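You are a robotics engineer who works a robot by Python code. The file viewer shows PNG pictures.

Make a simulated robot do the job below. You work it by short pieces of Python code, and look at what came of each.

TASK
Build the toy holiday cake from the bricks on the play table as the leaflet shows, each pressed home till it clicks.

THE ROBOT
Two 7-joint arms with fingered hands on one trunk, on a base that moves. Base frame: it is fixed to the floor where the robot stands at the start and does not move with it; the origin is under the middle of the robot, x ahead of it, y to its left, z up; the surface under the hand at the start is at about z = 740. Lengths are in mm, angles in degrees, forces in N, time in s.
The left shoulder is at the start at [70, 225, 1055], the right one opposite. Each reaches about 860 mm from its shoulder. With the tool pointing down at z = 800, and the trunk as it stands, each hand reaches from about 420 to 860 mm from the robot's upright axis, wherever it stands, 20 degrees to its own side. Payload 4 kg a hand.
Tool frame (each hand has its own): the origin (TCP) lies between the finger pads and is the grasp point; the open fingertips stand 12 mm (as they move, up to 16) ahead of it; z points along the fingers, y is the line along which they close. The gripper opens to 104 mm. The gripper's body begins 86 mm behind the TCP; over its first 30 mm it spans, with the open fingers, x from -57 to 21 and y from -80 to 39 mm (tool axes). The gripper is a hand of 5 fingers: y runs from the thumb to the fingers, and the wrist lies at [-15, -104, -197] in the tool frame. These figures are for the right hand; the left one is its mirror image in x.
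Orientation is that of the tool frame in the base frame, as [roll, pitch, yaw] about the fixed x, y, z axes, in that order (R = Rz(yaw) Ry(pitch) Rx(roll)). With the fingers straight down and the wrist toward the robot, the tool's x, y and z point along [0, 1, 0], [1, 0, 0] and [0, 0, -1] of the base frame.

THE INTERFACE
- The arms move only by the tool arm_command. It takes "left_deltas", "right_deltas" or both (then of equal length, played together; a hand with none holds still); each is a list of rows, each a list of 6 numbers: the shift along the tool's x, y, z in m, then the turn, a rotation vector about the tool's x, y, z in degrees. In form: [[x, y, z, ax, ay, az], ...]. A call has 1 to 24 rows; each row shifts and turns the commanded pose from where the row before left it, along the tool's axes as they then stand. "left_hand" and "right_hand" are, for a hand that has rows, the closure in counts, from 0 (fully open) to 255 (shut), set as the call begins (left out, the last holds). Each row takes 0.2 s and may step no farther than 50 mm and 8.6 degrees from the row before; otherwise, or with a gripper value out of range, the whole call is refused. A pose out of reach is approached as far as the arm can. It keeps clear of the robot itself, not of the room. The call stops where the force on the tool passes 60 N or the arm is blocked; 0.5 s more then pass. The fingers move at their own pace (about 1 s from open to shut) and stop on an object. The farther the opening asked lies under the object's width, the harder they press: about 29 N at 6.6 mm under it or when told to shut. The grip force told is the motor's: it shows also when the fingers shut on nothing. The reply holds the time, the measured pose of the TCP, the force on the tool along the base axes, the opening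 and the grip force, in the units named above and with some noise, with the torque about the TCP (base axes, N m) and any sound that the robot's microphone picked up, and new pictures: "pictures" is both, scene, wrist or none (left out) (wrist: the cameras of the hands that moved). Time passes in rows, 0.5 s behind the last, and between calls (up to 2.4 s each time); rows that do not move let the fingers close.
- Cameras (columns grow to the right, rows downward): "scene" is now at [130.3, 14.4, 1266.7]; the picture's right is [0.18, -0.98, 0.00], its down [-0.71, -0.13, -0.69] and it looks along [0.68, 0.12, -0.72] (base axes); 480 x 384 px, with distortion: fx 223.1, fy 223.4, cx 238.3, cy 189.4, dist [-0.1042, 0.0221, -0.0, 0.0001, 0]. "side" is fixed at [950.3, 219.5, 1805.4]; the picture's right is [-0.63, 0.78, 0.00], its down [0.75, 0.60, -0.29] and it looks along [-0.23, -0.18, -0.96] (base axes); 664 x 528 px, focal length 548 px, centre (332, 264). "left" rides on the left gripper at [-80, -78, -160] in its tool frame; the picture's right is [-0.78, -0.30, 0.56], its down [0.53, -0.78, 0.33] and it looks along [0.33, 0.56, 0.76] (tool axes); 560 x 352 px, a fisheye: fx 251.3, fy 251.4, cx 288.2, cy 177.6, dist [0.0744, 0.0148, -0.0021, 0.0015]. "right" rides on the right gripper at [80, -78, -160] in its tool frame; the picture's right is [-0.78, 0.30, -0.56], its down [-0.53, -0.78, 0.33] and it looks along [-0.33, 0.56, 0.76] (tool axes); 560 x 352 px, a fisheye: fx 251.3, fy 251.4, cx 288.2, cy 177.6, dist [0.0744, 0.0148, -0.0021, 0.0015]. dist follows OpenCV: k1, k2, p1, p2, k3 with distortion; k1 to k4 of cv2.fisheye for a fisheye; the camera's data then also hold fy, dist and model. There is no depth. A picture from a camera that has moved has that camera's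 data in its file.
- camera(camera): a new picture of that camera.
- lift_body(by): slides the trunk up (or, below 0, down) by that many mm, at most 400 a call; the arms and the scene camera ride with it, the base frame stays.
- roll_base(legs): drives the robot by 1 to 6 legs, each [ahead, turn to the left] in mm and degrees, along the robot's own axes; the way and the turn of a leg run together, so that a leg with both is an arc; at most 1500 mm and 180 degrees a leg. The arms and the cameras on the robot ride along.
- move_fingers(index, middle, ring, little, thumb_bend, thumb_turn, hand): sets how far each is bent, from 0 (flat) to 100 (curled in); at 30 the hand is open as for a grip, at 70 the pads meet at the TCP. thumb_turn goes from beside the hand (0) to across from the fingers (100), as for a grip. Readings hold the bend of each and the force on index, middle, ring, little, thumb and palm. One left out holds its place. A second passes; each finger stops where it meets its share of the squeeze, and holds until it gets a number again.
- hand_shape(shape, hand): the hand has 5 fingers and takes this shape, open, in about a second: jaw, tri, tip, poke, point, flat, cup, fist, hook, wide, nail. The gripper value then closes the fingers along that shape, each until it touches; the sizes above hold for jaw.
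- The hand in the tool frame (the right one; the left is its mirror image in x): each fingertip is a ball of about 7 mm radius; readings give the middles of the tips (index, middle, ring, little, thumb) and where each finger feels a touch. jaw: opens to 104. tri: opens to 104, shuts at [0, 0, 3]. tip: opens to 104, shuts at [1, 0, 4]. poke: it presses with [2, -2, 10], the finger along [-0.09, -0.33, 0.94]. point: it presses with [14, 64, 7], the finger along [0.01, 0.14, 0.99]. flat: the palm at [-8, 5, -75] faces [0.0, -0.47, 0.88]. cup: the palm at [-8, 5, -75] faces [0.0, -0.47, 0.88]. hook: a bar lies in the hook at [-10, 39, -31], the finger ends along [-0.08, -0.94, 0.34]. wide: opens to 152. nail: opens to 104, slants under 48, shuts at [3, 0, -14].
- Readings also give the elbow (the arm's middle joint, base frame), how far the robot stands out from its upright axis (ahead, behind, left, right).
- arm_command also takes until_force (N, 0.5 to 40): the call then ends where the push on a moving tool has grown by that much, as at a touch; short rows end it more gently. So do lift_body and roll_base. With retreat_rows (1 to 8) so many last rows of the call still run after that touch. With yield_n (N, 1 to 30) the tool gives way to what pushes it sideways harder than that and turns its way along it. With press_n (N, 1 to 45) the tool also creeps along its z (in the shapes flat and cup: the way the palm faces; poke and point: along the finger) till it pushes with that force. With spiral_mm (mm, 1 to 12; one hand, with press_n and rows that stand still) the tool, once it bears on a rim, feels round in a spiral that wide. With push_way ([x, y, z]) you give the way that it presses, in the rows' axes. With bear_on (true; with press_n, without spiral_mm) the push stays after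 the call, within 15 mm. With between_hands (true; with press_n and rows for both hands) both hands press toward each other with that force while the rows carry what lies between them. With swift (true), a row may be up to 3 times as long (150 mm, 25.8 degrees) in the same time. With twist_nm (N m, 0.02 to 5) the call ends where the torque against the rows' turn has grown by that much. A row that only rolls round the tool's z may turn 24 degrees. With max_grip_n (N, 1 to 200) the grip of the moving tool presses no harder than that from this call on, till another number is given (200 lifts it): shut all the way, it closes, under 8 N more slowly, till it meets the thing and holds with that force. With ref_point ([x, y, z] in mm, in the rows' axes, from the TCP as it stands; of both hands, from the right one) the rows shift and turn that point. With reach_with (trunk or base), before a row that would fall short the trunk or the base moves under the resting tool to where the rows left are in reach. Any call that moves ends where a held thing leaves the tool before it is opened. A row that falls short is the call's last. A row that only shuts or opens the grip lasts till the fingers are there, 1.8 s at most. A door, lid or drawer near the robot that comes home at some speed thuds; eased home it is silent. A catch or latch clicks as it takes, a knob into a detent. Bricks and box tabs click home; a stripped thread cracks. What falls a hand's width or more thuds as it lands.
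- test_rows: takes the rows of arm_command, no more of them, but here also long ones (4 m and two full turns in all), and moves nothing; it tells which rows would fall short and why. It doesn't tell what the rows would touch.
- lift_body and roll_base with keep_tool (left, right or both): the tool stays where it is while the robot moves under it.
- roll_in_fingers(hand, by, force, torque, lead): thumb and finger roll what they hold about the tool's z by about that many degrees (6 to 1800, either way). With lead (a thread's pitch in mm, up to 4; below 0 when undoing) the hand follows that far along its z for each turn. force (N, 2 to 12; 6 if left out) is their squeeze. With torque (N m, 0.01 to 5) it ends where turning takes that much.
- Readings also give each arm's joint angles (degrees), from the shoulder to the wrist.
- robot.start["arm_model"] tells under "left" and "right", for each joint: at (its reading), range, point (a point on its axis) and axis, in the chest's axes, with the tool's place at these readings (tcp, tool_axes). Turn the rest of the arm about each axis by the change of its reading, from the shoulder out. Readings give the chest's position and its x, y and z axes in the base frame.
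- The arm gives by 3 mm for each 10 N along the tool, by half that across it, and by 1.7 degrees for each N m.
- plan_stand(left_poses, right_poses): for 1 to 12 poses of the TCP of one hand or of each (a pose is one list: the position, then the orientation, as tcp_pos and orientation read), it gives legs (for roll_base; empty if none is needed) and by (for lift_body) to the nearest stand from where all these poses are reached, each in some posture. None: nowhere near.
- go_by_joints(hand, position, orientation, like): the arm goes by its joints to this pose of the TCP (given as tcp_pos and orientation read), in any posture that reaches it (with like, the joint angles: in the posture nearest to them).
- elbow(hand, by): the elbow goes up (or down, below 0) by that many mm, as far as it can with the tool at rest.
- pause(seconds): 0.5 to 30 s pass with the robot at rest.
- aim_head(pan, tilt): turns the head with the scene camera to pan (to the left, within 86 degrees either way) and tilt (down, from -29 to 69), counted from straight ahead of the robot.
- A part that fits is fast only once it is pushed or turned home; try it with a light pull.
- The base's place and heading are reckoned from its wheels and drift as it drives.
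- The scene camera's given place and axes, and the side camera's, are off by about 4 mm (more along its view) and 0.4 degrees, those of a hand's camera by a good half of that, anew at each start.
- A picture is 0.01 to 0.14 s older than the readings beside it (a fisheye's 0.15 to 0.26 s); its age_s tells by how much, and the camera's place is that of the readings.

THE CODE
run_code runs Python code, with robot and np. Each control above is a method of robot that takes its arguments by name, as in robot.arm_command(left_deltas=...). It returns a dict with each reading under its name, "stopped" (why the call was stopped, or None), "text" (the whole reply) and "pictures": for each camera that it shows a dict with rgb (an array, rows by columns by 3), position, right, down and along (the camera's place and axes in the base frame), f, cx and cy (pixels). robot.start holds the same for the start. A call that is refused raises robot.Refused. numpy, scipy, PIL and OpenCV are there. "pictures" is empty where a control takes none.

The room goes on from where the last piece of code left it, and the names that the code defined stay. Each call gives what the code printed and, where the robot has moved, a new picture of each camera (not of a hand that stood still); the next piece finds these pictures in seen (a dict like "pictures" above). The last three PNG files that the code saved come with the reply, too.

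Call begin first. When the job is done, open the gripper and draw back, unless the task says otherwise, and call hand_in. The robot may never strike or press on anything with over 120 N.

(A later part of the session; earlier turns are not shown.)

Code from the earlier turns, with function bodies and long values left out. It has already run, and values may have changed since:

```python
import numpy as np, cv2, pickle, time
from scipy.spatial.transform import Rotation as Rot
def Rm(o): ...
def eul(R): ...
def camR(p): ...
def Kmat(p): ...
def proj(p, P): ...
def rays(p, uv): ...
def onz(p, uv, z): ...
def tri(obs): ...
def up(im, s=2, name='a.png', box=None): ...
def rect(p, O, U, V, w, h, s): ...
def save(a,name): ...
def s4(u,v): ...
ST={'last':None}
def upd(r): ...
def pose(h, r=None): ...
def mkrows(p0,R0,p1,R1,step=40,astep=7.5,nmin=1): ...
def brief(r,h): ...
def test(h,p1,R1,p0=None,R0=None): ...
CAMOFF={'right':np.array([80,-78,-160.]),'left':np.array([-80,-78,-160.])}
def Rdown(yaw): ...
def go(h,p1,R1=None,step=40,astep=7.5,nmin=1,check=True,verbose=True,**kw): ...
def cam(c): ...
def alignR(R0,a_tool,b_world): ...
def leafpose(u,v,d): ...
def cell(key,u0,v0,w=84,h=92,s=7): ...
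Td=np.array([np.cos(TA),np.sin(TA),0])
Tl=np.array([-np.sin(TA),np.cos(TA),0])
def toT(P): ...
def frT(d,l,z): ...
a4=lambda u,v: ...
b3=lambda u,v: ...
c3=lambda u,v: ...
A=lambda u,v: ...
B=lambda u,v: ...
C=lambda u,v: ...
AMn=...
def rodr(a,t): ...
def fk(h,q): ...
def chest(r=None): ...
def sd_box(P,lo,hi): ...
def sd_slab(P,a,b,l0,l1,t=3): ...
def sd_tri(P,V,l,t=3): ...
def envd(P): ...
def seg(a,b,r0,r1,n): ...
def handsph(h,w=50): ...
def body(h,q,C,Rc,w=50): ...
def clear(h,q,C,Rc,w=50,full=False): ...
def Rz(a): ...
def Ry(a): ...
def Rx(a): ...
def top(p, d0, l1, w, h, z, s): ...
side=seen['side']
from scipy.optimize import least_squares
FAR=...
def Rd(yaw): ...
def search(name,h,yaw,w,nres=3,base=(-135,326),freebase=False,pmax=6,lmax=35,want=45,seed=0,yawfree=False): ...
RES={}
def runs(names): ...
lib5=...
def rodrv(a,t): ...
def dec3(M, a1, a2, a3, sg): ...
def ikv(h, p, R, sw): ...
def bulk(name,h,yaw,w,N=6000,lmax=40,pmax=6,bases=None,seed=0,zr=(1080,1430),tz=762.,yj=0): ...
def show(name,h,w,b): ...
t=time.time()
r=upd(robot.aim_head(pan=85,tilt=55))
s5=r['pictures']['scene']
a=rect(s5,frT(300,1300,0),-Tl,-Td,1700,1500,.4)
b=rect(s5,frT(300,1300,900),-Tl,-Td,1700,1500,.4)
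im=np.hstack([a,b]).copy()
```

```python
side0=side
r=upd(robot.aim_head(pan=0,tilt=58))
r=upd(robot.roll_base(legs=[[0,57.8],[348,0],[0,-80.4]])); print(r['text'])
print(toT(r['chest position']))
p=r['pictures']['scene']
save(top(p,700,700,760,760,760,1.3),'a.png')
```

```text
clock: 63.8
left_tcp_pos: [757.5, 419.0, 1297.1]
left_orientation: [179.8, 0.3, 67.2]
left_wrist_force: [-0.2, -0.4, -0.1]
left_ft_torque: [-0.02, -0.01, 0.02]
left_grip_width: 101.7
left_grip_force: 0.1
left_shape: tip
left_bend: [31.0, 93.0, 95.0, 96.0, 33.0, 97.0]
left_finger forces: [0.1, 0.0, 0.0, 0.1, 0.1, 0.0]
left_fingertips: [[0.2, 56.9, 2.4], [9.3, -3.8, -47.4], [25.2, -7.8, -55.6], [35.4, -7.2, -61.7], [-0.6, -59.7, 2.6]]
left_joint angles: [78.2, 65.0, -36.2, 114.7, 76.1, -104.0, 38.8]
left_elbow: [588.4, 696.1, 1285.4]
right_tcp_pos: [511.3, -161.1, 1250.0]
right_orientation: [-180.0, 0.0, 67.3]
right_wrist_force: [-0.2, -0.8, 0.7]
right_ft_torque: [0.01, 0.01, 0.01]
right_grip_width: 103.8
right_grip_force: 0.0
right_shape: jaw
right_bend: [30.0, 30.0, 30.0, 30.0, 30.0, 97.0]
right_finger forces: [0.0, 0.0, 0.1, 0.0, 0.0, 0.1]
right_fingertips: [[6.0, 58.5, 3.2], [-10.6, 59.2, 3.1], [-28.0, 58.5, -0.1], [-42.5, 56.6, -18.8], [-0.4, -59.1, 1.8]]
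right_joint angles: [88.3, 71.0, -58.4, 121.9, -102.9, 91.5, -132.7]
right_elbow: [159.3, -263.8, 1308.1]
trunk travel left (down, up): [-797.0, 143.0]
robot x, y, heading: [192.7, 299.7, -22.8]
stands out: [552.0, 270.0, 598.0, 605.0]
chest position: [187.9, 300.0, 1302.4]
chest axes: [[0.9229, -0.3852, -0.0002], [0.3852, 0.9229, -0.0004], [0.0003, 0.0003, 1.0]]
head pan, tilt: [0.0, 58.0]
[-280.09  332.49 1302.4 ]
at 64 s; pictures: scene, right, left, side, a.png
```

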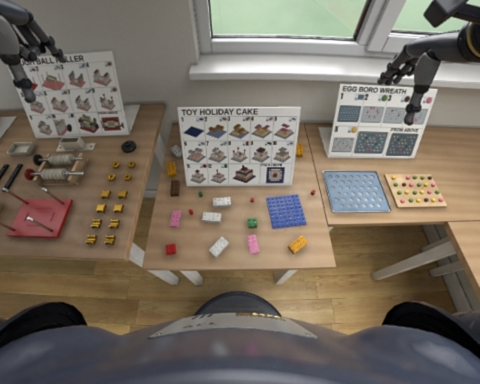

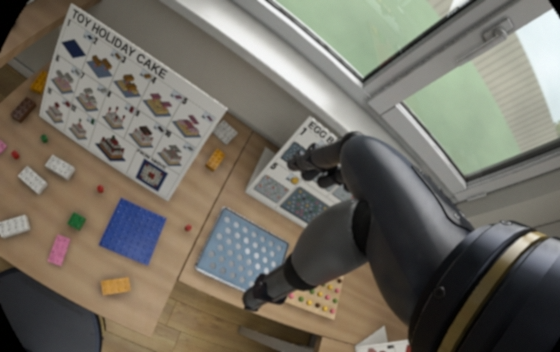

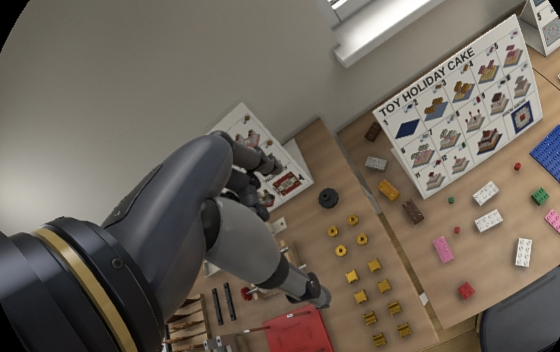

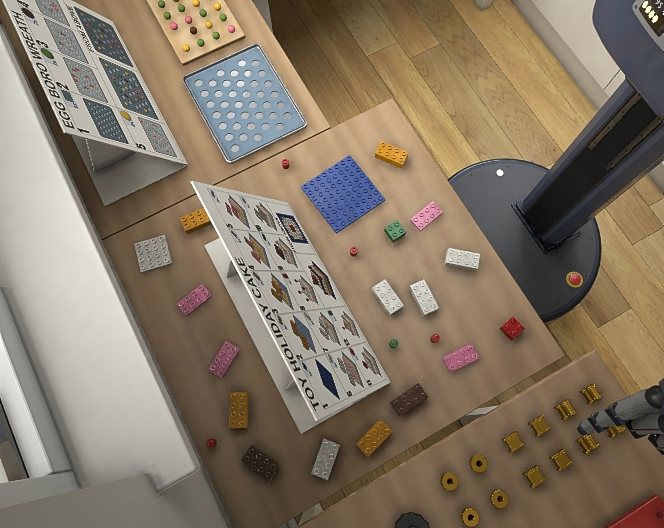

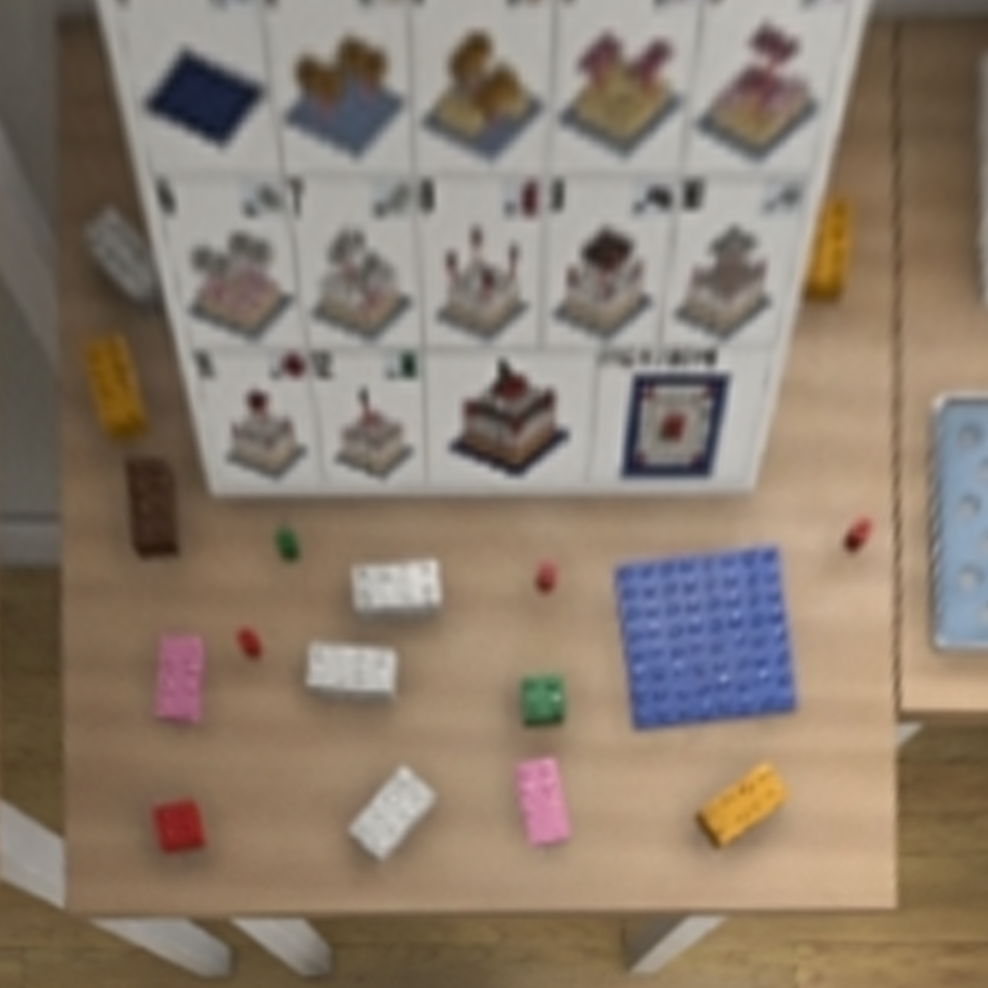

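```python
r=upd(robot.aim_head(pan=0,tilt=66))
r=upd(robot.roll_base(legs=[[135,0]])); print(r['stopped'], r['robot x, y, heading'], toT(r['chest position']), eul(chest()[1]))
p=r['pictures']['scene']
save(top(p,700,700,760,760,750,1.3),'a.png')
for h in ['left','right']: print(toT(pose(h)[0]), r[h+'_joint angles'])
```

```text
None [316.5, 242.8, -22.9] [-139.39  330.3  1300.9 ] [  0.     0.11 -22.73]
[ 340.27  658.32 1296.9 ] [78.2, 65.0, -36.2, 114.7, 76.1, -104.0, 38.8]
[ 334.46   27.2  1248.9 ] [88.3, 71.0, -58.4, 121.9, -102.9, 91.5, -132.7]
at 67 s; pictures: scene, right, left, side, a.png
```

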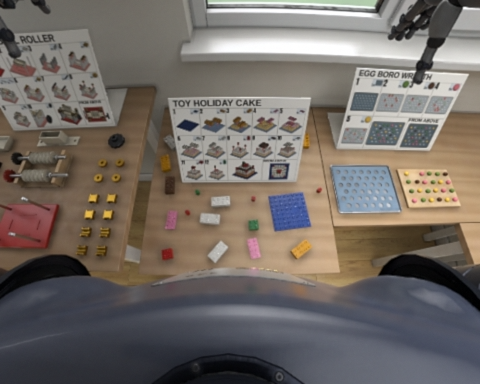

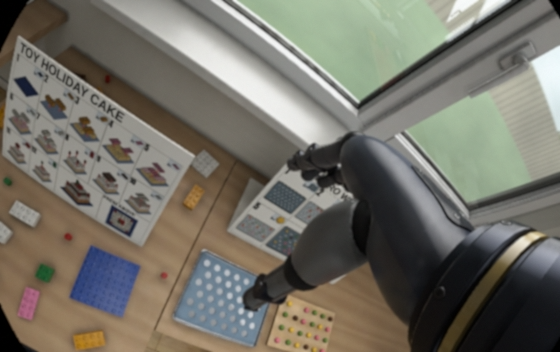

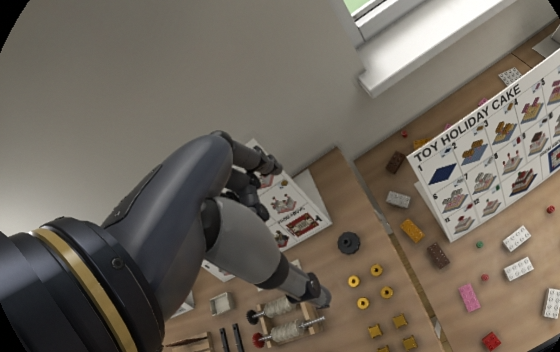

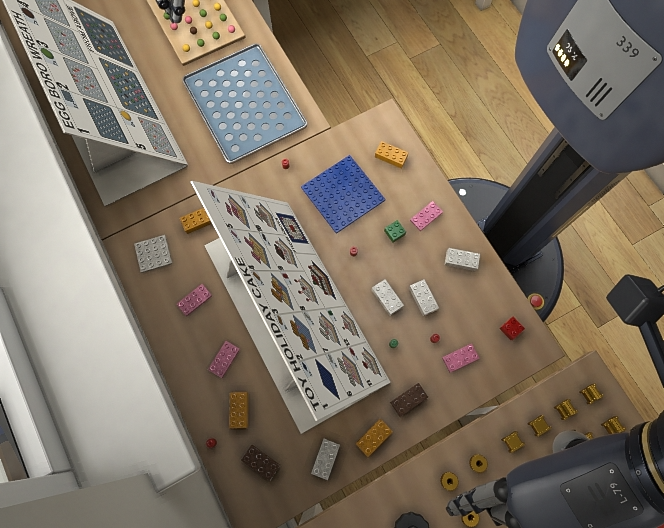

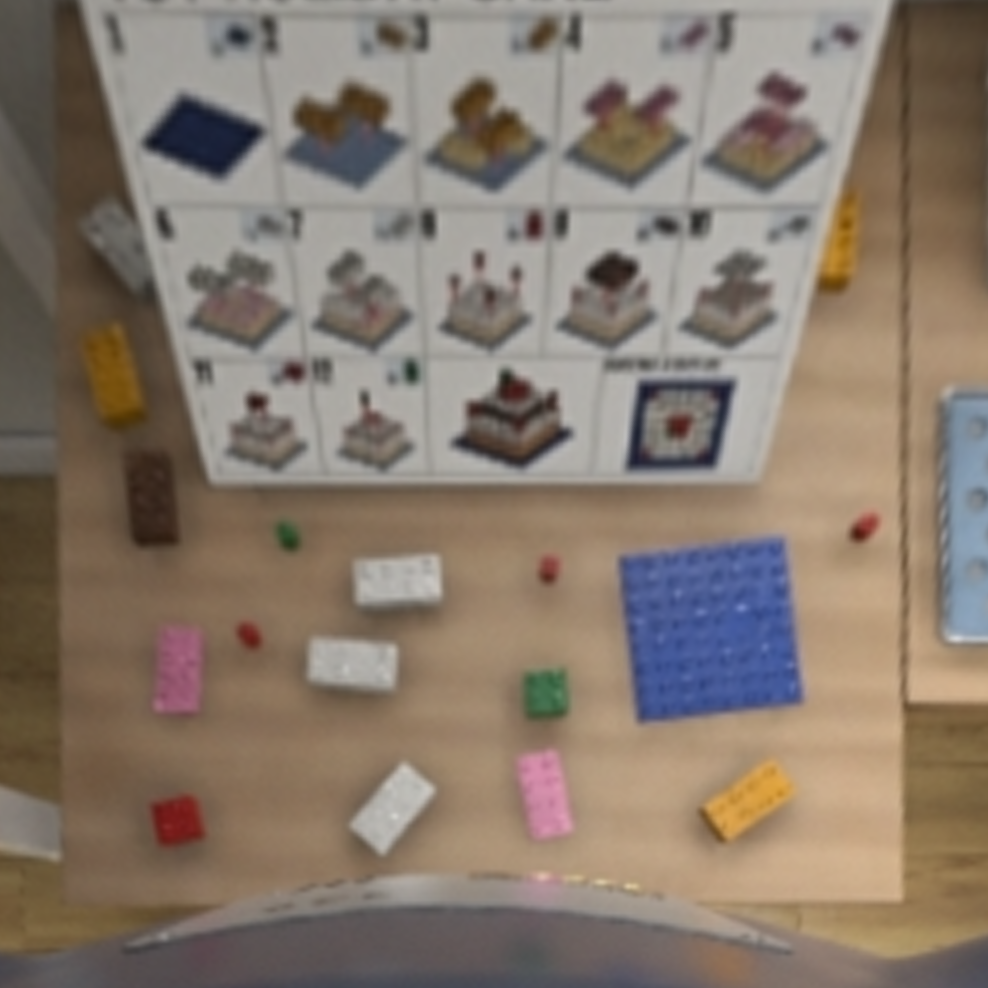

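```python
lib6 = r'''
FR={'O':np.array([319.,-114.5,0]),'a':-22.56}
def RT(): return Rz(FR['a'])
def toT(P): return (np.array(P,float)-FR['O'])@RT()
def frT(P): return np.array(P,float)@RT().T+FR['O']
def poseT(h,r=None):
    p,R=pose(h,r); return toT(p),RT().T@R
def chestT(r=None):
    c,R=chest(r); return toT(c),RT().T@R
def picT(p):
    q=dict(p); q['position']=toT(p['position'])
    for k in ('right','down','along'): q[k]=RT().T@np.array(p[k])
    return q
def Rd(yaw): return Rm([180,0,90+yaw])
def yawof(R): return np.degrees(np.arctan2(R[1,1],R[0,1]))
def J(h,r=None): return np.array((r or ST['last'])[h+'_joint angles'])
def tiltof(R):
    e=Rot.from_matrix(Rd(yawof(R)).T@R).as_euler('xyz',degrees=True); return e[:2]
def snd(r):
    return [l for l in r['text'].split('\n') if not (l.startswith('left') or l.startswith('right') or l.split(':')[0] in ('clock','trunk travel left (down, up)','robot x, y, heading','stands out','chest position','chest axes','head pan, tilt'))]
def info(h,r=None):
    r=r or ST['last']; p,R=poseT(h,r); C,Rc=chestT(r)
    F=r.get(h+'_mean force',r[h+'_wrist_force'])
    print(h[0],'T',np.round(p,1),'yaw %.1f'%yawof(R),'tilt',np.round(tiltof(R),1),'F',np.round(RT().T@np.array(F),1),'w',r[h+'_grip_width'],'gf',r[h+'_grip_force'],'q',np.round(J(h,r)).astype(int),'clr %.0f %s %d'%clear(h,J(h,r),C,Rc,max(r[h+'_grip_width'],10),True),'stop',r['stopped'],snd(r))
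def gj(h,q,verbose=True):
    c,Rc=chest(); p,R,_,_=fk(h,q)
    r=upd(robot.go_by_joints(hand=h,position=[float(x) for x in c+Rc@p],orientation=[float(x) for x in eul(Rc@R)],like=[float(x) for x in q]))
    if verbose: info(h)
    if r['stopped']: raise RuntimeError(r['stopped'])
    return r
def swivel(h,q):
    p,R,P,Ax=fk(h,q); S,E,W=P[1],P[3],P[5]; a=(W-S)/np.linalg.norm(W-S); b=np.array([0,0,-1.]); b=b-a*(a@b); b/=np.linalg.norm(b); c=np.cross(a,b)
    return np.degrees(np.arctan2((E-S)@c,(E-S)@b))*(1 if h=='left' else -1)
def ik1(h,p,R,sw,near,C=None,Rc=None):
    if C is None: C,Rc=chestT()
    out,E,W=ikv(h,(Rc.T@(np.array(p,float)-C))[None],(Rc.T@R)[None],np.array([float(sw)]))
    c=[(np.abs(q[0]-near).sum()+(1e4 if mg[0]<0 else 0),i) for i,(q,mg) in enumerate(out)]; i=min(c)[1]
    return out[i][0][0],out[i][1][0]
def top(p,d0,l1,w,h,z,s): return rect(p,[d0,l1,z],[0,-1,0],[-1,0,0],w,h,s)
'''
open('lib6.py','w').write(lib6); exec(lib6)
r=upd(robot.hand_shape(shape='tip',hand='right'))
info('left'); info('right'); print(swivel('left',J('left')),swivel('right',J('right')))
q,mg=ik1('right',[330,100,1200],Rd(30),130,J('right')); print(q,mg)
t0=r['clock']; r=gj('right',q); print(r['clock']-t0, swivel('right',J('right')))
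for i in range(2):
    r=upd(robot.arm_command(right_deltas=[[0]*6]*5)); info('right'); print(swivel('right',J('right')))
r=upd(robot.arm_command(right_deltas=[[0,0,.008,0,0,0]]*5)); info('right'); print(swivel('right',J('right')))
r=upd(robot.arm_command(right_deltas=[[0,0,-.008,0,0,0]]*5)); info('right'); print(swivel('right',J('right')))
```

```text
l T [ 337.6  657.9 1296.9] yaw -0.3 tilt [-0.3 -0.3] F [-0.4  0.3 -0.4] w 101.7 gf 0.0 q [  78   65  -36  115   76 -104   39] clr 272 wallL 41 stop None []
r T [ 331.8   27.9 1250.3] yaw -0.2 tilt [-0.  -0.1] F [-0.   0.6 -0.2] w 103.4 gf 0.2 q [  88   71  -58  122 -103   92 -133] clr 248 leaf 45 stop None []
57.54738994376639 72.51734462912127
[ -16.77  134.6    16.4   122.87  -64.79   27.79 -164.95] 7.053208417442761
r T [ 330.7  100.8 1199.2] yaw 30.0 tilt [0.1 0. ] F [ 0.   0.  -0.1] w 104.2 gf 0.1 q [ -18  131   20  123  -70   31 -162] clr 193 leaf 45 stop None []
4.0 125.83169242717221
r T [ 330.5  100.6 1199.4] yaw 30.0 tilt [0. 0.] F [ 0.  -0.   0.1] w 104.2 gf 0.1 q [ -18  131   20  123  -70   31 -162] clr 193 leaf 45 stop None []
125.77272695915093
r T [ 330.5  100.5 1199.3] yaw 30.0 tilt [0. 0.] F [ 0. -0. -0.] w 104.2 gf 0.0 q [ -18  131   20  123  -70   31 -162] clr 193 leaf 45 stop None []
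125.77272695915093
r T [ 328.2  100.4 1159.6] yaw 30.0 tilt [0. 0.] F [ 0.9 -0.3 -1.2] w 104.2 gf 0.1 q [ -23  131   18  125  -81   26 -154] clr 158 leaf 45 stop None []
127.38882308384682
r T [ 329.2  102.2 1199.2] yaw 29.9 tilt [-0.  -0.1] F [ 0.1 -0.2 -0.1] w 104.2 gf 0.1 q [ -20  129   22  123  -72   33 -160] clr 193 leaf 45 stop None []
123.2029036637039
at 76 s; pictures: scene, right, side
```

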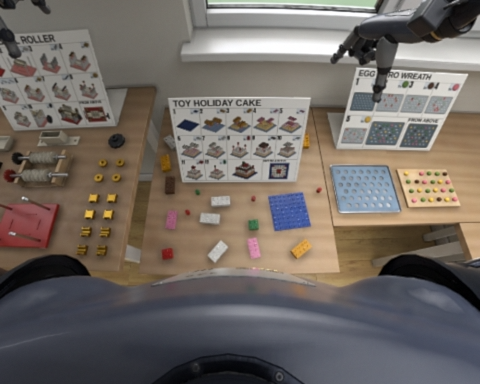

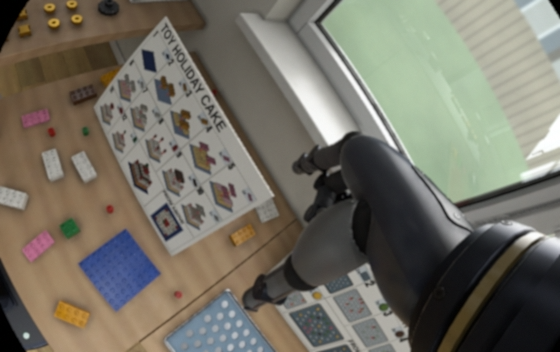

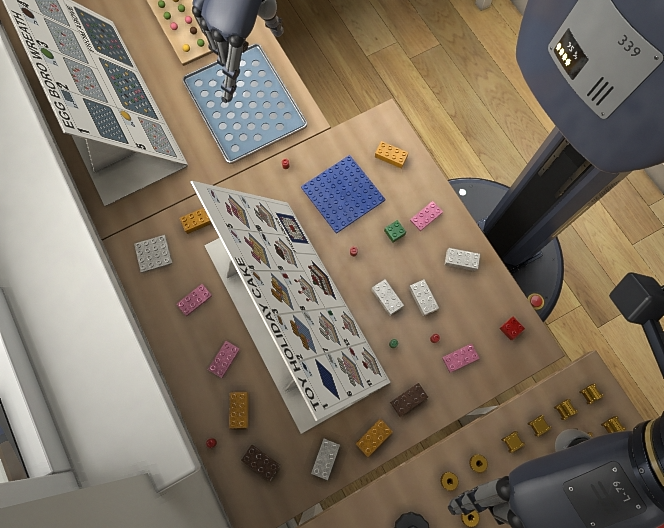

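```python
lib7 = r'''
def pathclear(h,q0,q1,C=None,Rc=None,w=None,n=None):
    if C is None: C,Rc=chestT()
    if w is None: w=max(ST['last'][h+'_grip_width'],20)
    n=n or int(max(3,np.abs(np.array(q1)-q0).max()/2))
    return min(clear(h,q0+(np.array(q1)-q0)*s,C,Rc,w,True) for s in np.linspace(0,1,n+1))
def lowest(h,q0,q1):
    C,Rc=chestT(); return min((C+Rc@fk(h,q0+(np.array(q1)-q0)*s)[0])[2] for s in np.linspace(0,1,21))
def mv(h,p,R,sw=None,minc=12,verbose=True,near=None,zmin=None):
    q0=J(h)
    if sw is None: sw=swivel(h,q0)
    q,mg=ik1(h,p,R,sw,q0 if near is None else near)
    if mg<2: raise RuntimeError('limit %s %s'%(mg,q))
    c=pathclear(h,q0,q)
    if c[0]<minc: raise RuntimeError('clearance %s'%(c,))
    lo=lowest(h,q0,q); zl=min(poseT(h)[0][2],p[2])
    if lo<(min(zl-8,900) if zmin is None else zmin): raise RuntimeError('dips to %.0f'%lo)
    r=upd(robot.go_by_joints(hand=h,position=[float(x) for x in frT(p)],orientation=[float(x) for x in eul(RT()@R)],like=[float(x) for x in q]))
    if verbose: info(h)
    if r['stopped']: raise RuntimeError(r['stopped'])
    return r
def goT(h,p,R=None,step=30,astep=7,nmin=1,minc=8,verbose=True,still=0,**kw):
    p0,R0=poseT(h); p=np.array(p,float)
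    if R is None: R=R0
    q=J(h); sw=swivel(h,q); C,Rc=chestT(); rv=Rot.from_matrix(R0.T@R).as_rotvec(); w=max(ST['last'][h+'_grip_width'],20)
    n=int(max(1,np.linalg.norm(p-p0)/15,np.degrees(np.linalg.norm(rv))/5))
    if minc is not None:
      for s in np.linspace(0,1,n+1)[1:]:
        q,mg=ik1(h,p0+(p-p0)*s,R0@Rot.from_rotvec(rv*s).as_matrix(),sw,q); c=clear(h,q,C,Rc,w,True)
        if c[0]<minc and c[1]!='table': raise RuntimeError('clearance %s at %.2f'%(c,s))
    rows=mkrows(p0,R0,p,R,step,astep,nmin)+[[0.]*6]*still
    if n>2:
        t=robot.test_rows(**{h+'_deltas':rows if len(rows)<=24 else mkrows(p0,R0,p,R,1e9,1e9,24)})
        if 'every row is in reach' not in t: print(t['text']); raise RuntimeError('reach')
    for i in range(0,len(rows),24):
        r=upd(robot.arm_command(**{h+'_deltas':rows[i:i+24]},**kw))
        if r['stopped']: break
    if verbose: info(h)
    if r['stopped'] and 'until_force' not in kw: raise RuntimeError('stopped '+str(r['stopped']))
    return r
def shot(h,n=1):
    r=upd(robot.pause(seconds=0.5)); ps=[robot.camera(camera=h)['pictures'][h] for i in range(n)]
    p=picT(ps[0]); p['rgb']=np.mean([x['rgb'] for x in ps],0).round().astype(np.uint8)
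    p['position']=np.mean([toT(x['position']) for x in ps],0)
    if h in('left','right'):
        p['tcp'],p['Rt']=poseT(h); p['hand']=h; p['tips']=np.array(r[h+'_fingertips']); p['q']=J(h); p['chest']=chestT()
    return p
def liftto(z):
    by=z-chestT()[0][2]
    r=upd(robot.lift_body(by=float(by)))
    if r['stopped']: raise RuntimeError(r['stopped'])
    return r
'''
open('lib7.py','w').write(lib7); exec(lib7)
C,Rc=chestT()
for zc in (1150,1250):
  for h in ('right','left'):
    for yaw in (-90,-45,0,45,90):
        s=''
        for sw in (20,40,60,80,100):
            q,mg=ik1(h,[205,150,780],Rd(yaw),sw,J(h),np.array([C[0],C[1],zc]),Rc); s+=' %4.0f/%3.0f'%(mg,clear(h,q,np.array([C[0],C[1],zc]),Rc,50)[:-0 or None].min())
        print(zc,h,yaw,s)
r=mv('right',[200,150,1050],Rd(0),70)
```

```text
1150 right -90   -29/ 35  -30/ 61  -71/ 61  -52/ 61    9/ 61
1150 right -45    -2/ 54   -9/ 61  -79/ 61  -55/ 61    9/ 61
1150 right 0     2/ 61    2/ 61    2/ 61    2/ 61    2/ 61
1150 right 45     8/ 61    8/ 61    8/ 61    8/ 61    8/ 61
1150 right 90     6/ 51   22/ 61   22/ 61   22/ 61   22/ 61
1150 left -90    18/ 61   24/ 61   28/ 61   28/ 61   24/ 61
1150 left -45    18/ 51   22/ 61   24/ 61   22/ 61   17/ 61
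1150 left 0     8/ 61    7/ 61    9/ 61    8/ 61    3/ 61
1150 left 45   -10/ 61  -11/ 61   -7/ 61   -4/ 61   -8/ 61
1150 left 90   -17/ 61  -14/ 61  -12/ 61  -12/ 61  -15/ 61
1250 right -90   -12/ 61  -13/ 61  -78/ 61    3/ 61   17/ 61
1250 right -45     9/ 61   10/ 61    8/ 61    0/ 61   12/ 61
1250 right 0    18/ 61   18/ 61   18/ 61   18/ 61   18/ 61
1250 right 45    23/ 61   23/ 61   23/ 61    7/ 61   23/ 61
1250 right 90    18/ 61   33/ 61   35/ 61   35/ 61   35/ 61
1250 left -90    20/ 61   25/ 61   27/ 61   25/ 61   20/ 61
1250 left -45    21/ 61   24/ 61   24/ 61   20/ 61   14/ 61
1250 left 0    11/ 61   13/ 61   11/ 61    7/ 61    0/ 61
1250 left 45    -4/ 61   -3/ 61   -4/ 61   -7/ 61  -12/ 61
1250 left 90   -20/ 61  -19/ 61  -19/ 61  -20/ 61  -22/ 61
Traceback (most recent call last):
  File "code20", line 63, in <module>
    r=mv('right',[200,150,1050],Rd(0),70)
RuntimeError: limit -999.0 [-135.36  126.1   119.03  144.   -149.49   95.58 -106.16]
at 76 s; pictures: none, as the robot has not moved
```

```python
r=upd(robot.roll_base(legs=[[-190,0]])); print(r['stopped'], chestT()[0], eul(chestT()[1]))
C,Rc=chestT()
for zc in (1100,1200):
  for h in ('right','left'):
    for yaw in (-83,-45,7,45,97):
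        s=''
        for sw in (20,40,60,80,100):
            q,mg=ik1(h,[205,150,790],Rd(yaw),sw,J(h),np.array([C[0],C[1],zc]),Rc); s+=' %4.0f/%3.0f'%(mg,clear(h,q,np.array([C[0],C[1],zc]),Rc,50).min())
        print(zc,h,yaw,s,np.round(q))
r=mv('right',[200,100,1150],Rd(30),70,near=np.array([80,40,-60,90,-100,90,-120]))
```

```text
None [-333.05  330.95 1300.6 ] [ 0.   -0.1  -0.08]
1100 right -83   -16/ 59  -18/ 71  -57/ 71  -43/ 71    9/ 71 [  86.   24. -105.   91. -112.  106.  -30.]
1100 right -45     0/ 64  -13/ 71    3/ 71   11/ 71   23/ 71 [  87.   34. -107.  107. -130.   92.  -57.]
1100 right 7    22/ 71    8/ 71   17/ 71   23/ 71   27/ 71 [  87.   50. -107.  114. -137.   57. -106.]
1100 right 45    22/ 71   34/ 71   39/ 71   39/ 71    2/ 71 [  86.   55. -105.  105. -104.   36. -170.]
1100 right 97     5/ 71   17/ 71   31/ 71   44/ 71   45/ 71 [  85.   45. -102.   81.  -54.   59.  104.]
1100 left -83     8/ 71   15/ 71   19/ 71   21/ 71   20/ 71 [  85.   -3. -105.   62.  109.  -40.  -27.]
1100 left -45     8/ 71   16/ 71   21/ 71   22/ 71   21/ 71 [  86.   -2. -106.   76.   62.  -46.   49.]
1100 left 7    -1/ 71    5/ 71    8/ 71    9/ 71    7/ 71 [  85.  -16. -106.   68.   53.  -78.  100.]
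1100 left 45   -14/ 71  -10/ 71   -8/ 71   -7/ 71   -9/ 71 [  82.  -32. -107.   39.   63.  -94.  119.]
1100 left 97  -999/ 81 -999/ 81 -999/ 81 -999/ 81 -999/ 81 [  74.  -50.   67.    7. -101. -110.  139.]
1200 right -83    -2/ 71  -13/ 71  -65/ 71    7/ 71   17/ 71 [  76.   21. -108.   82. -119.   98.  -29.]
1200 right -45     2/ 71   14/ 71   15/ 71   12/ 71   25/ 71 [  76.   31. -110.   98. -139.   85.  -54.]
1200 right 7    38/ 71    2/ 71    7/ 71   11/ 71   13/ 71 [  72.   46. -107.  104. -151.   51. -101.]
1200 right 45    36/ 71   47/ 71   48/ 71   48/ 71    2/ 71 [  71.   50. -102.   96. -113.   29. -170.]
1200 right 97    15/ 71   25/ 71   37/ 71   49/ 71   47/ 71 [  72.   40. -100.   71.  -56.   55.   96.]
1200 left -83     8/ 71   13/ 71   16/ 71   17/ 71   15/ 71 [  75.   -8. -110.   50.  114.  -35.  -39.]
1200 left -45    10/ 71   16/ 71   19/ 71   20/ 71   17/ 71 [  76.   -6. -112.   66.   54.  -37.   50.]
1200 left 7    -0/ 71    4/ 71    6/ 71    6/ 71    4/ 71 [  75.  -19. -114.   57.   48.  -69.  102.]
1200 left 45  -999/ 71 -999/ 71 -999/ 71 -999/ 71 -999/ 71 [  58.  -50.   54.    7. -115.  -76.  103.]
1200 left 97  -999/ 95 -999/ 95 -999/ 95 -999/ 95 -999/ 95 [  63.  -48.   59.    7. -100. -103.  142.]
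r T [ 199.7  100.2 1150.9] yaw 30.0 tilt [0.1 0.2] F [-0.1  0.2 -0.2] w 104.2 gf 0.0 q [  66   59  -51  113 -106   76 -162] clr 246 leaf 45 stop None []
at 82 s; pictures: scene, right, left, side
```

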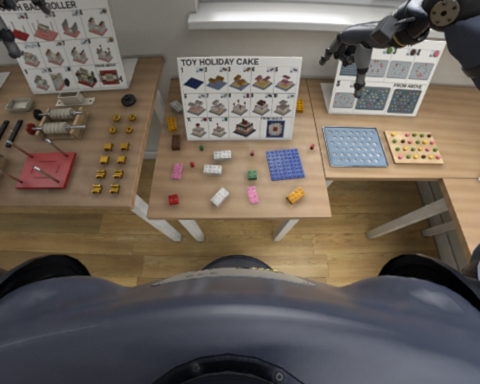

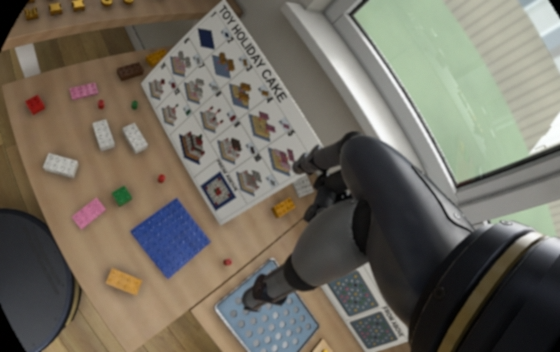

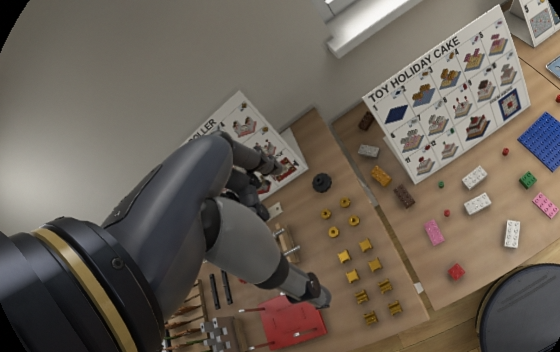

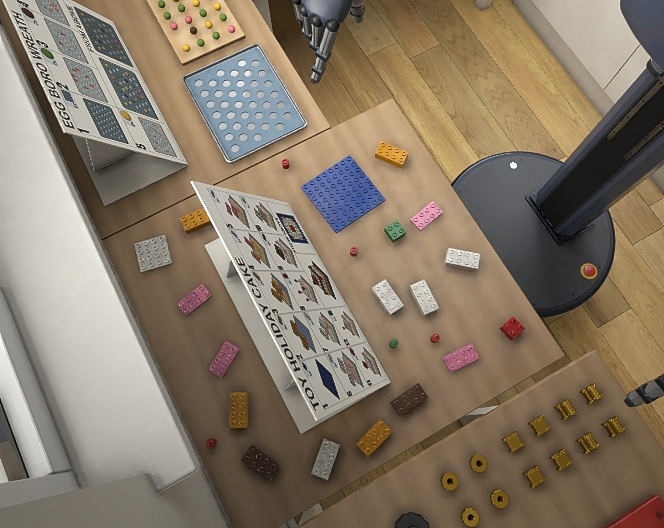

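```python
r=upd(robot.roll_base(legs=[[0,-14]])); print(r['stopped'], chestT()[0], eul(chestT()[1]))
info('right'); info('left')
q,mg=ik1('right',[180,0,1150],Rd(20),50,np.array([50,50,-30,110,70,-80,20])); print(q,mg)
print(pathclear('right',J('right'),q), lowest('right',J('right'),q))
C,Rc=chestT()
for h,yaws in (('right',(-45,7,45,97,135)),('left',(-135,-83,-45,7,45))):
    for yaw in yaws:
        s=''
        for sw in (20,40,60,80):
            qq,mg=ik1(h,[205,150,790],Rd(yaw),sw,np.array([50,50,-30,110,70,-80,20]),np.array([C[0],C[1],1200]),Rc); s+=' %4.0f %s'%(mg,np.round(qq).astype(int))
        print(h,yaw,s)
try:
    r=gj('right',q)
except Exception as e: print(e)
```

```text
None [-332.86  330.49 1301.8 ] [  0.03   0.   -14.31]
r T [ 127.7  -23.1 1149.8] yaw 15.8 tilt [-0.1  0.3] F [ 0.8  0.4 -0.1] w 104.2 gf 0.1 q [  66   59  -51  113 -106   76 -162] clr 326 leaf 45 stop None []
l T [ 214.4  530.1 1297.5] yaw -14.5 tilt [-0.4 -0.4] F [ 0.2  0.3 -0.3] w 101.7 gf 0.1 q [  78   65  -36  115   76 -104   39] clr 334 leaf 45 stop None []
[ 57.58  39.69 -34.68 101.76  63.15 -88.31   7.09] 26.688666743742488
(np.float64(268.9606539559255), 'leaf', 45) 1149.305355221816
right -45    21 [ 29  -1 -41  84 -17 -94  68]   19 [ 39   7 -57  84  -1 -96  81]   21 [ 51  13 -75  84  15 -94  95]   26 [ 64  14 -93  84  30 -89 108]
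right 7    30 [ 24   7 -32  92  11 -72  12]   40 [ 33  17 -48  92  20 -68  27]   48 [ 46  25 -67  92  27 -62  42]   51 [ 61  28 -88  92  33 -55  57]
right 45    30 [ 29   7 -25  82  40 -75 -35]   41 [ 36  18 -42  82  51 -65 -25]   49 [ 47  26 -62  82  61 -54 -16]   53 [ 61  30 -84  82  71 -42  -9]
right 97    20 [ 46   1 -25  51  56 -95 -90]   28 [ 51   8 -43  51  74 -87 -86]   36 [ 58  13 -63  51  92 -78 -85]   39 [ 66  16 -83  51 110 -70 -87]
right 135  -999 [ 73 -14 155   7  46  96  39] -999 [ 73 -15 135   7  66  97  38] -999 [ 72 -16 115   7  86  98  38] -999 [ 71 -16  94   7 106  99  38]
left -135    13 [ 56 -10 -29  30  56 -90 -99]   17 [ 59  -6 -48  30  75 -85 -97]   19 [ 63  -4 -67  30  94 -80 -96]   20 [ 68  -3 -86  30 114 -75 -98]
left -83    23 [ 36   0 -32  71  41 -72 -39]   32 [ 43   9 -50  71  54 -63 -30]   37 [ 53  14 -68  71  66 -53 -23]   40 [ 64  17 -88  71  79 -42 -18]
left -45    23 [ 30   0 -38  83  13 -69   9]   32 [ 39   9 -55  83  22 -65  23]   38 [ 51  15 -72  83  30 -59  37]   40 [ 64  17 -91  83  37 -51  51]
left 7    14 [ 33  -9 -47  75 -16 -89  67]   21 [ 43  -2 -62  75   0 -91  79]   25 [ 54   2 -79  75  16 -89  91]   26 [ 65   3 -95  75  31 -84 103]
left 45     4 [  42  -19  -46   52  -18 -104  101]    9 [  50  -14  -62   52    3 -105  111]   11 [  58  -12  -79   52   23 -103  120]   12 [ 66 -11 -95  52  42 -98 127]
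r T [ 179.6    0.4 1149.3] yaw 20.0 tilt [ 0.  -0.1] F [-0.5 -0.1  0.7] w 104.2 gf 0.0 q [ 58  41 -36 102  64 -87   8] clr 274 leaf 45 stop None []
at 89 s; pictures: scene, right, left, side
```

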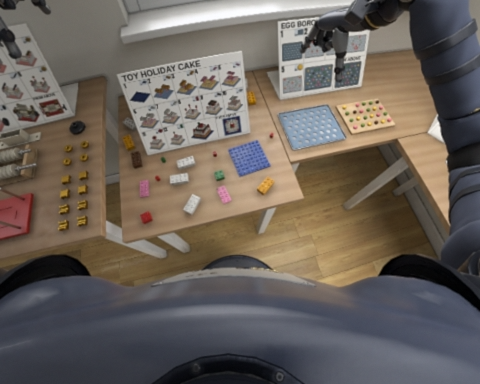

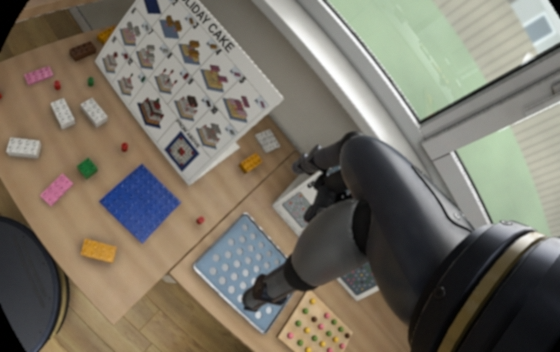

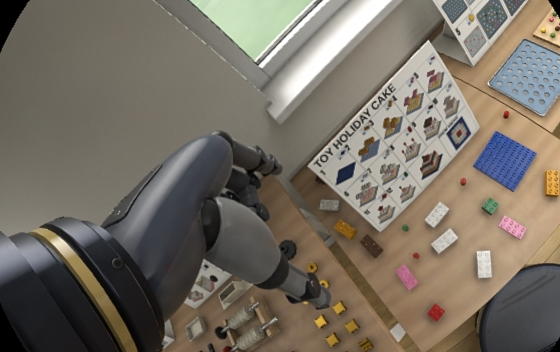

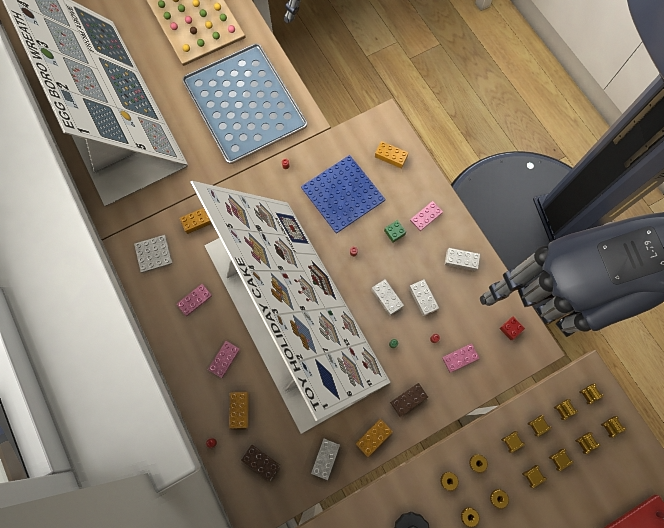

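```python
liftto(1190)
CALR=[]
def viewpose(h,target,R,dist,off=(0,0)):
    # put target at given distance, seen off=(deg right, deg down) from the camera axis
    s=1 if h=='right' else -1
    rt=np.array([-.777,.297*s,-.556*s]); dn=np.array([-.535*s,-.777,.332]); al=np.array([-.333*s,.556,.761])
    a=np.radians(off); th=np.hypot(*a); d=al*np.cos(th)+(rt*a[0]+dn*a[1])/max(th,1e-9)*np.sin(th)
    return np.array(target,float)-R@(d*dist)-R@CAMOFF[h]
PL=np.array([212,162,756.])
r=mv('right',[180,50,900],Rd(20),55)
for yaw,tx,ty,dist,off in [(7,0,0,230,(-32,5)),(7,0,0,300,(-25,-10)),(40,0,0,230,(-32,5)),(70,0,0,250,(-30,0)),(97,0,0,230,(-32,5)),(97,0,0,300,(-20,10)),(60,-15,0,250,(-28,0)),(30,0,-20,250,(-28,5)),(0,-10,-15,240,(-28,-5)),(-25,0,0,240,(-32,5))]:
    R=Rd(yaw)@Rx(tx)@Ry(ty); p=viewpose('right',PL,R,dist,off)
    if p[2]<805: print('low',p); p[2]=805
    r=mv('right',p,R,55,zmin=795); CALR.append(shot('right',3))
save(np.vstack([np.hstack([CALR[i]['rgb'] for i in (0,2)]),np.hstack([CALR[i]['rgb'] for i in (4,7)])]),'a.png')
save(np.vstack([np.hstack([top(CALR[i],300,250,180,180,756.5,2.2) for i in k]) for k in ((0,1,2,3),(4,5,7,9))]),'b.png')
```

```text
r T [180.5  50.1 900.1] yaw 20.0 tilt [ 0.1 -0.1] F [ 0.4  0.2 -0.3] w 104.2 gf 0.1 q [ 43  37 -42 104  50 -74  10] clr 140 leaf 45 stop None []
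r T [244.8  65.2 816.2] yaw 7.0 tilt [-0.  -0.3] F [-0.2 -0.4 -0.1] w 104.2 gf 0.1 q [ 44  27 -51  85  35 -64  22] clr 49 leaf 45 stop None []
r T [154.4  38.7 852.9] yaw 7.0 tilt [-0.   0.2] F [-0.2 -0.3  0.2] w 104.2 gf 0.0 q [ 34  39 -42 108  37 -71  25] clr 133 table 32 stop None []
Traceback (most recent call last):
  File "code23", line 14, in <module>
    r=mv('right',p,R,55,zmin=795); CALR.append(shot('right',3))
RuntimeError: clearance (np.float64(5.760426332905219), 'leaf', 45)
at 96 s; pictures: scene, right, left, side
```

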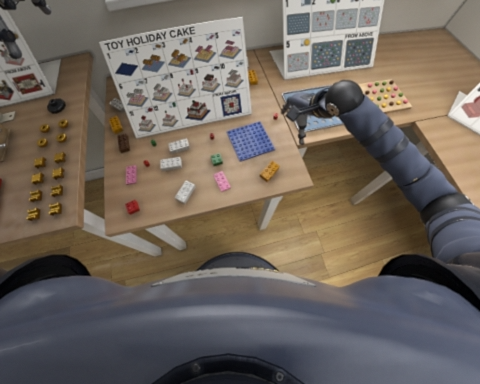

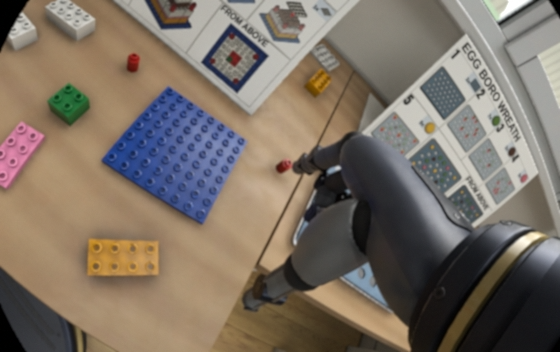

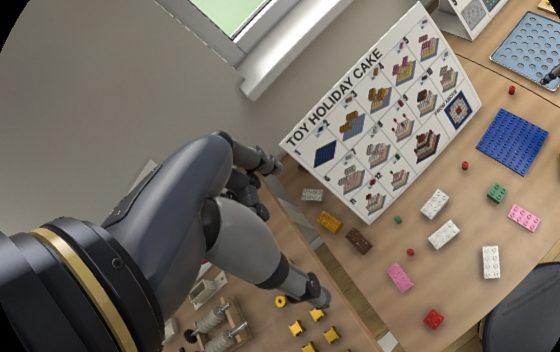

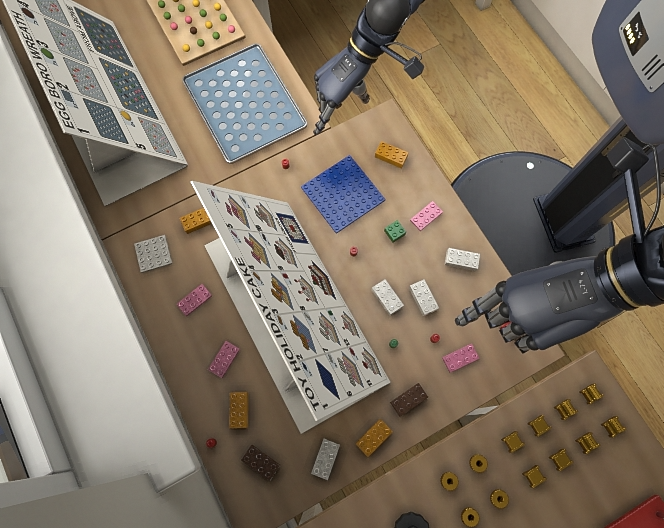

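```python
def calviews(h,lst,out,tg=PL):
  for yaw,tx,ty,dist,off in lst:
    R=Rd(yaw)@Rx(tx)@Ry(ty); p=viewpose(h,tg,R,dist,off)
    if p[2]<810: p[2]=810
    try: r=mv(h,p,R,55,zmin=795,minc=20)
    except RuntimeError as e: print('skip',yaw,p,e); continue
    out.append(shot(h,3))
calviews('right',[(40,0,0,290,(-26,-8)),(70,0,0,290,(-24,-12)),(97,0,0,290,(-22,-14)),(97,0,0,340,(-28,0)),(60,-15,0,290,(-22,-12)),(30,0,-20,270,(-25,-5)),(30,0,20,290,(-25,-10)),(0,-10,-15,240,(-28,-5)),(-25,0,0,240,(-32,5)),(-25,12,0,240,(-32,5))],CALR)
n=len(CALR); print(n)
save(np.vstack([np.hstack([CALR[i]['rgb'] for i in (0,2)]),np.hstack([CALR[i]['rgb'] for i in (4,n-1)])]),'a.png')
save(np.vstack([np.hstack([top(CALR[i],300,250,180,180,756.5,2.) for i in k]) for k in ((0,1,2,3),(4,5,n-2,n-1))]),'b.png')
```

```text
r T [241.   37.5 849.7] yaw 40.0 tilt [0. 0.] F [0.7 0.5 0.8] w 104.2 gf 0.1 q [ 50  30 -47  76  68 -65 -27] clr 74 leaf 45 stop None []
r T [295.6  51.6 838.2] yaw 70.0 tilt [-0.2  0. ] F [ 0.6  1.5 -0.5] w 104.2 gf 0.0 q [ 67  10 -50  29  85 -76 -79] clr 36 leaf 45 stop None []
skip 97 [335.33  88.42 831.3 ] limit -999.0 [  78.65   -7.96  122.9     7.    -88.47  -89.   -114.24]
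skip 97 [320.34 133.49 913.2 ] limit -999.0 [  85.04  -11.63  123.17    7.    -87.99  -92.15 -107.63]
r T [257.1  21.9 811.9] yaw 60.1 tilt [-14.9   0. ] F [ 0.3 -0.5  0.4] w 104.2 gf 0.1 q [ 51  26 -44  51  98 -66 -75] clr 67 leaf 45 stop None []
r T [209.1  84.3 866.3] yaw 29.8 tilt [  0.1 -20. ] F [-0.1  0.2  0.5] w 104.2 gf 0.0 q [ 44  30 -52 102  30 -71   4] clr 95 leaf 45 stop None []
r T [222.5   7.6 809.1] yaw 30.0 tilt [ 0.  19.9] F [-0.7 -0.3 -0.3] w 104.2 gf 0.1 q [ 48  30 -44  61  85 -65 -29] clr 84 table 48 stop None []
skip 0 [176.48  72.39 833.5 ] dips to 777
skip -25 [186.22  63.04 827.44] dips to 789
r T [200.8  56.1 823. ] yaw -25.0 tilt [12.  0.] F [-0.7  0.5  0. ] w 104.2 gf 0.0 q [ 47  26 -54  90  30 -87  57] clr 97 table 46 stop None []
8
at 111 s; pictures: scene, right, side, a.png, b.png
```

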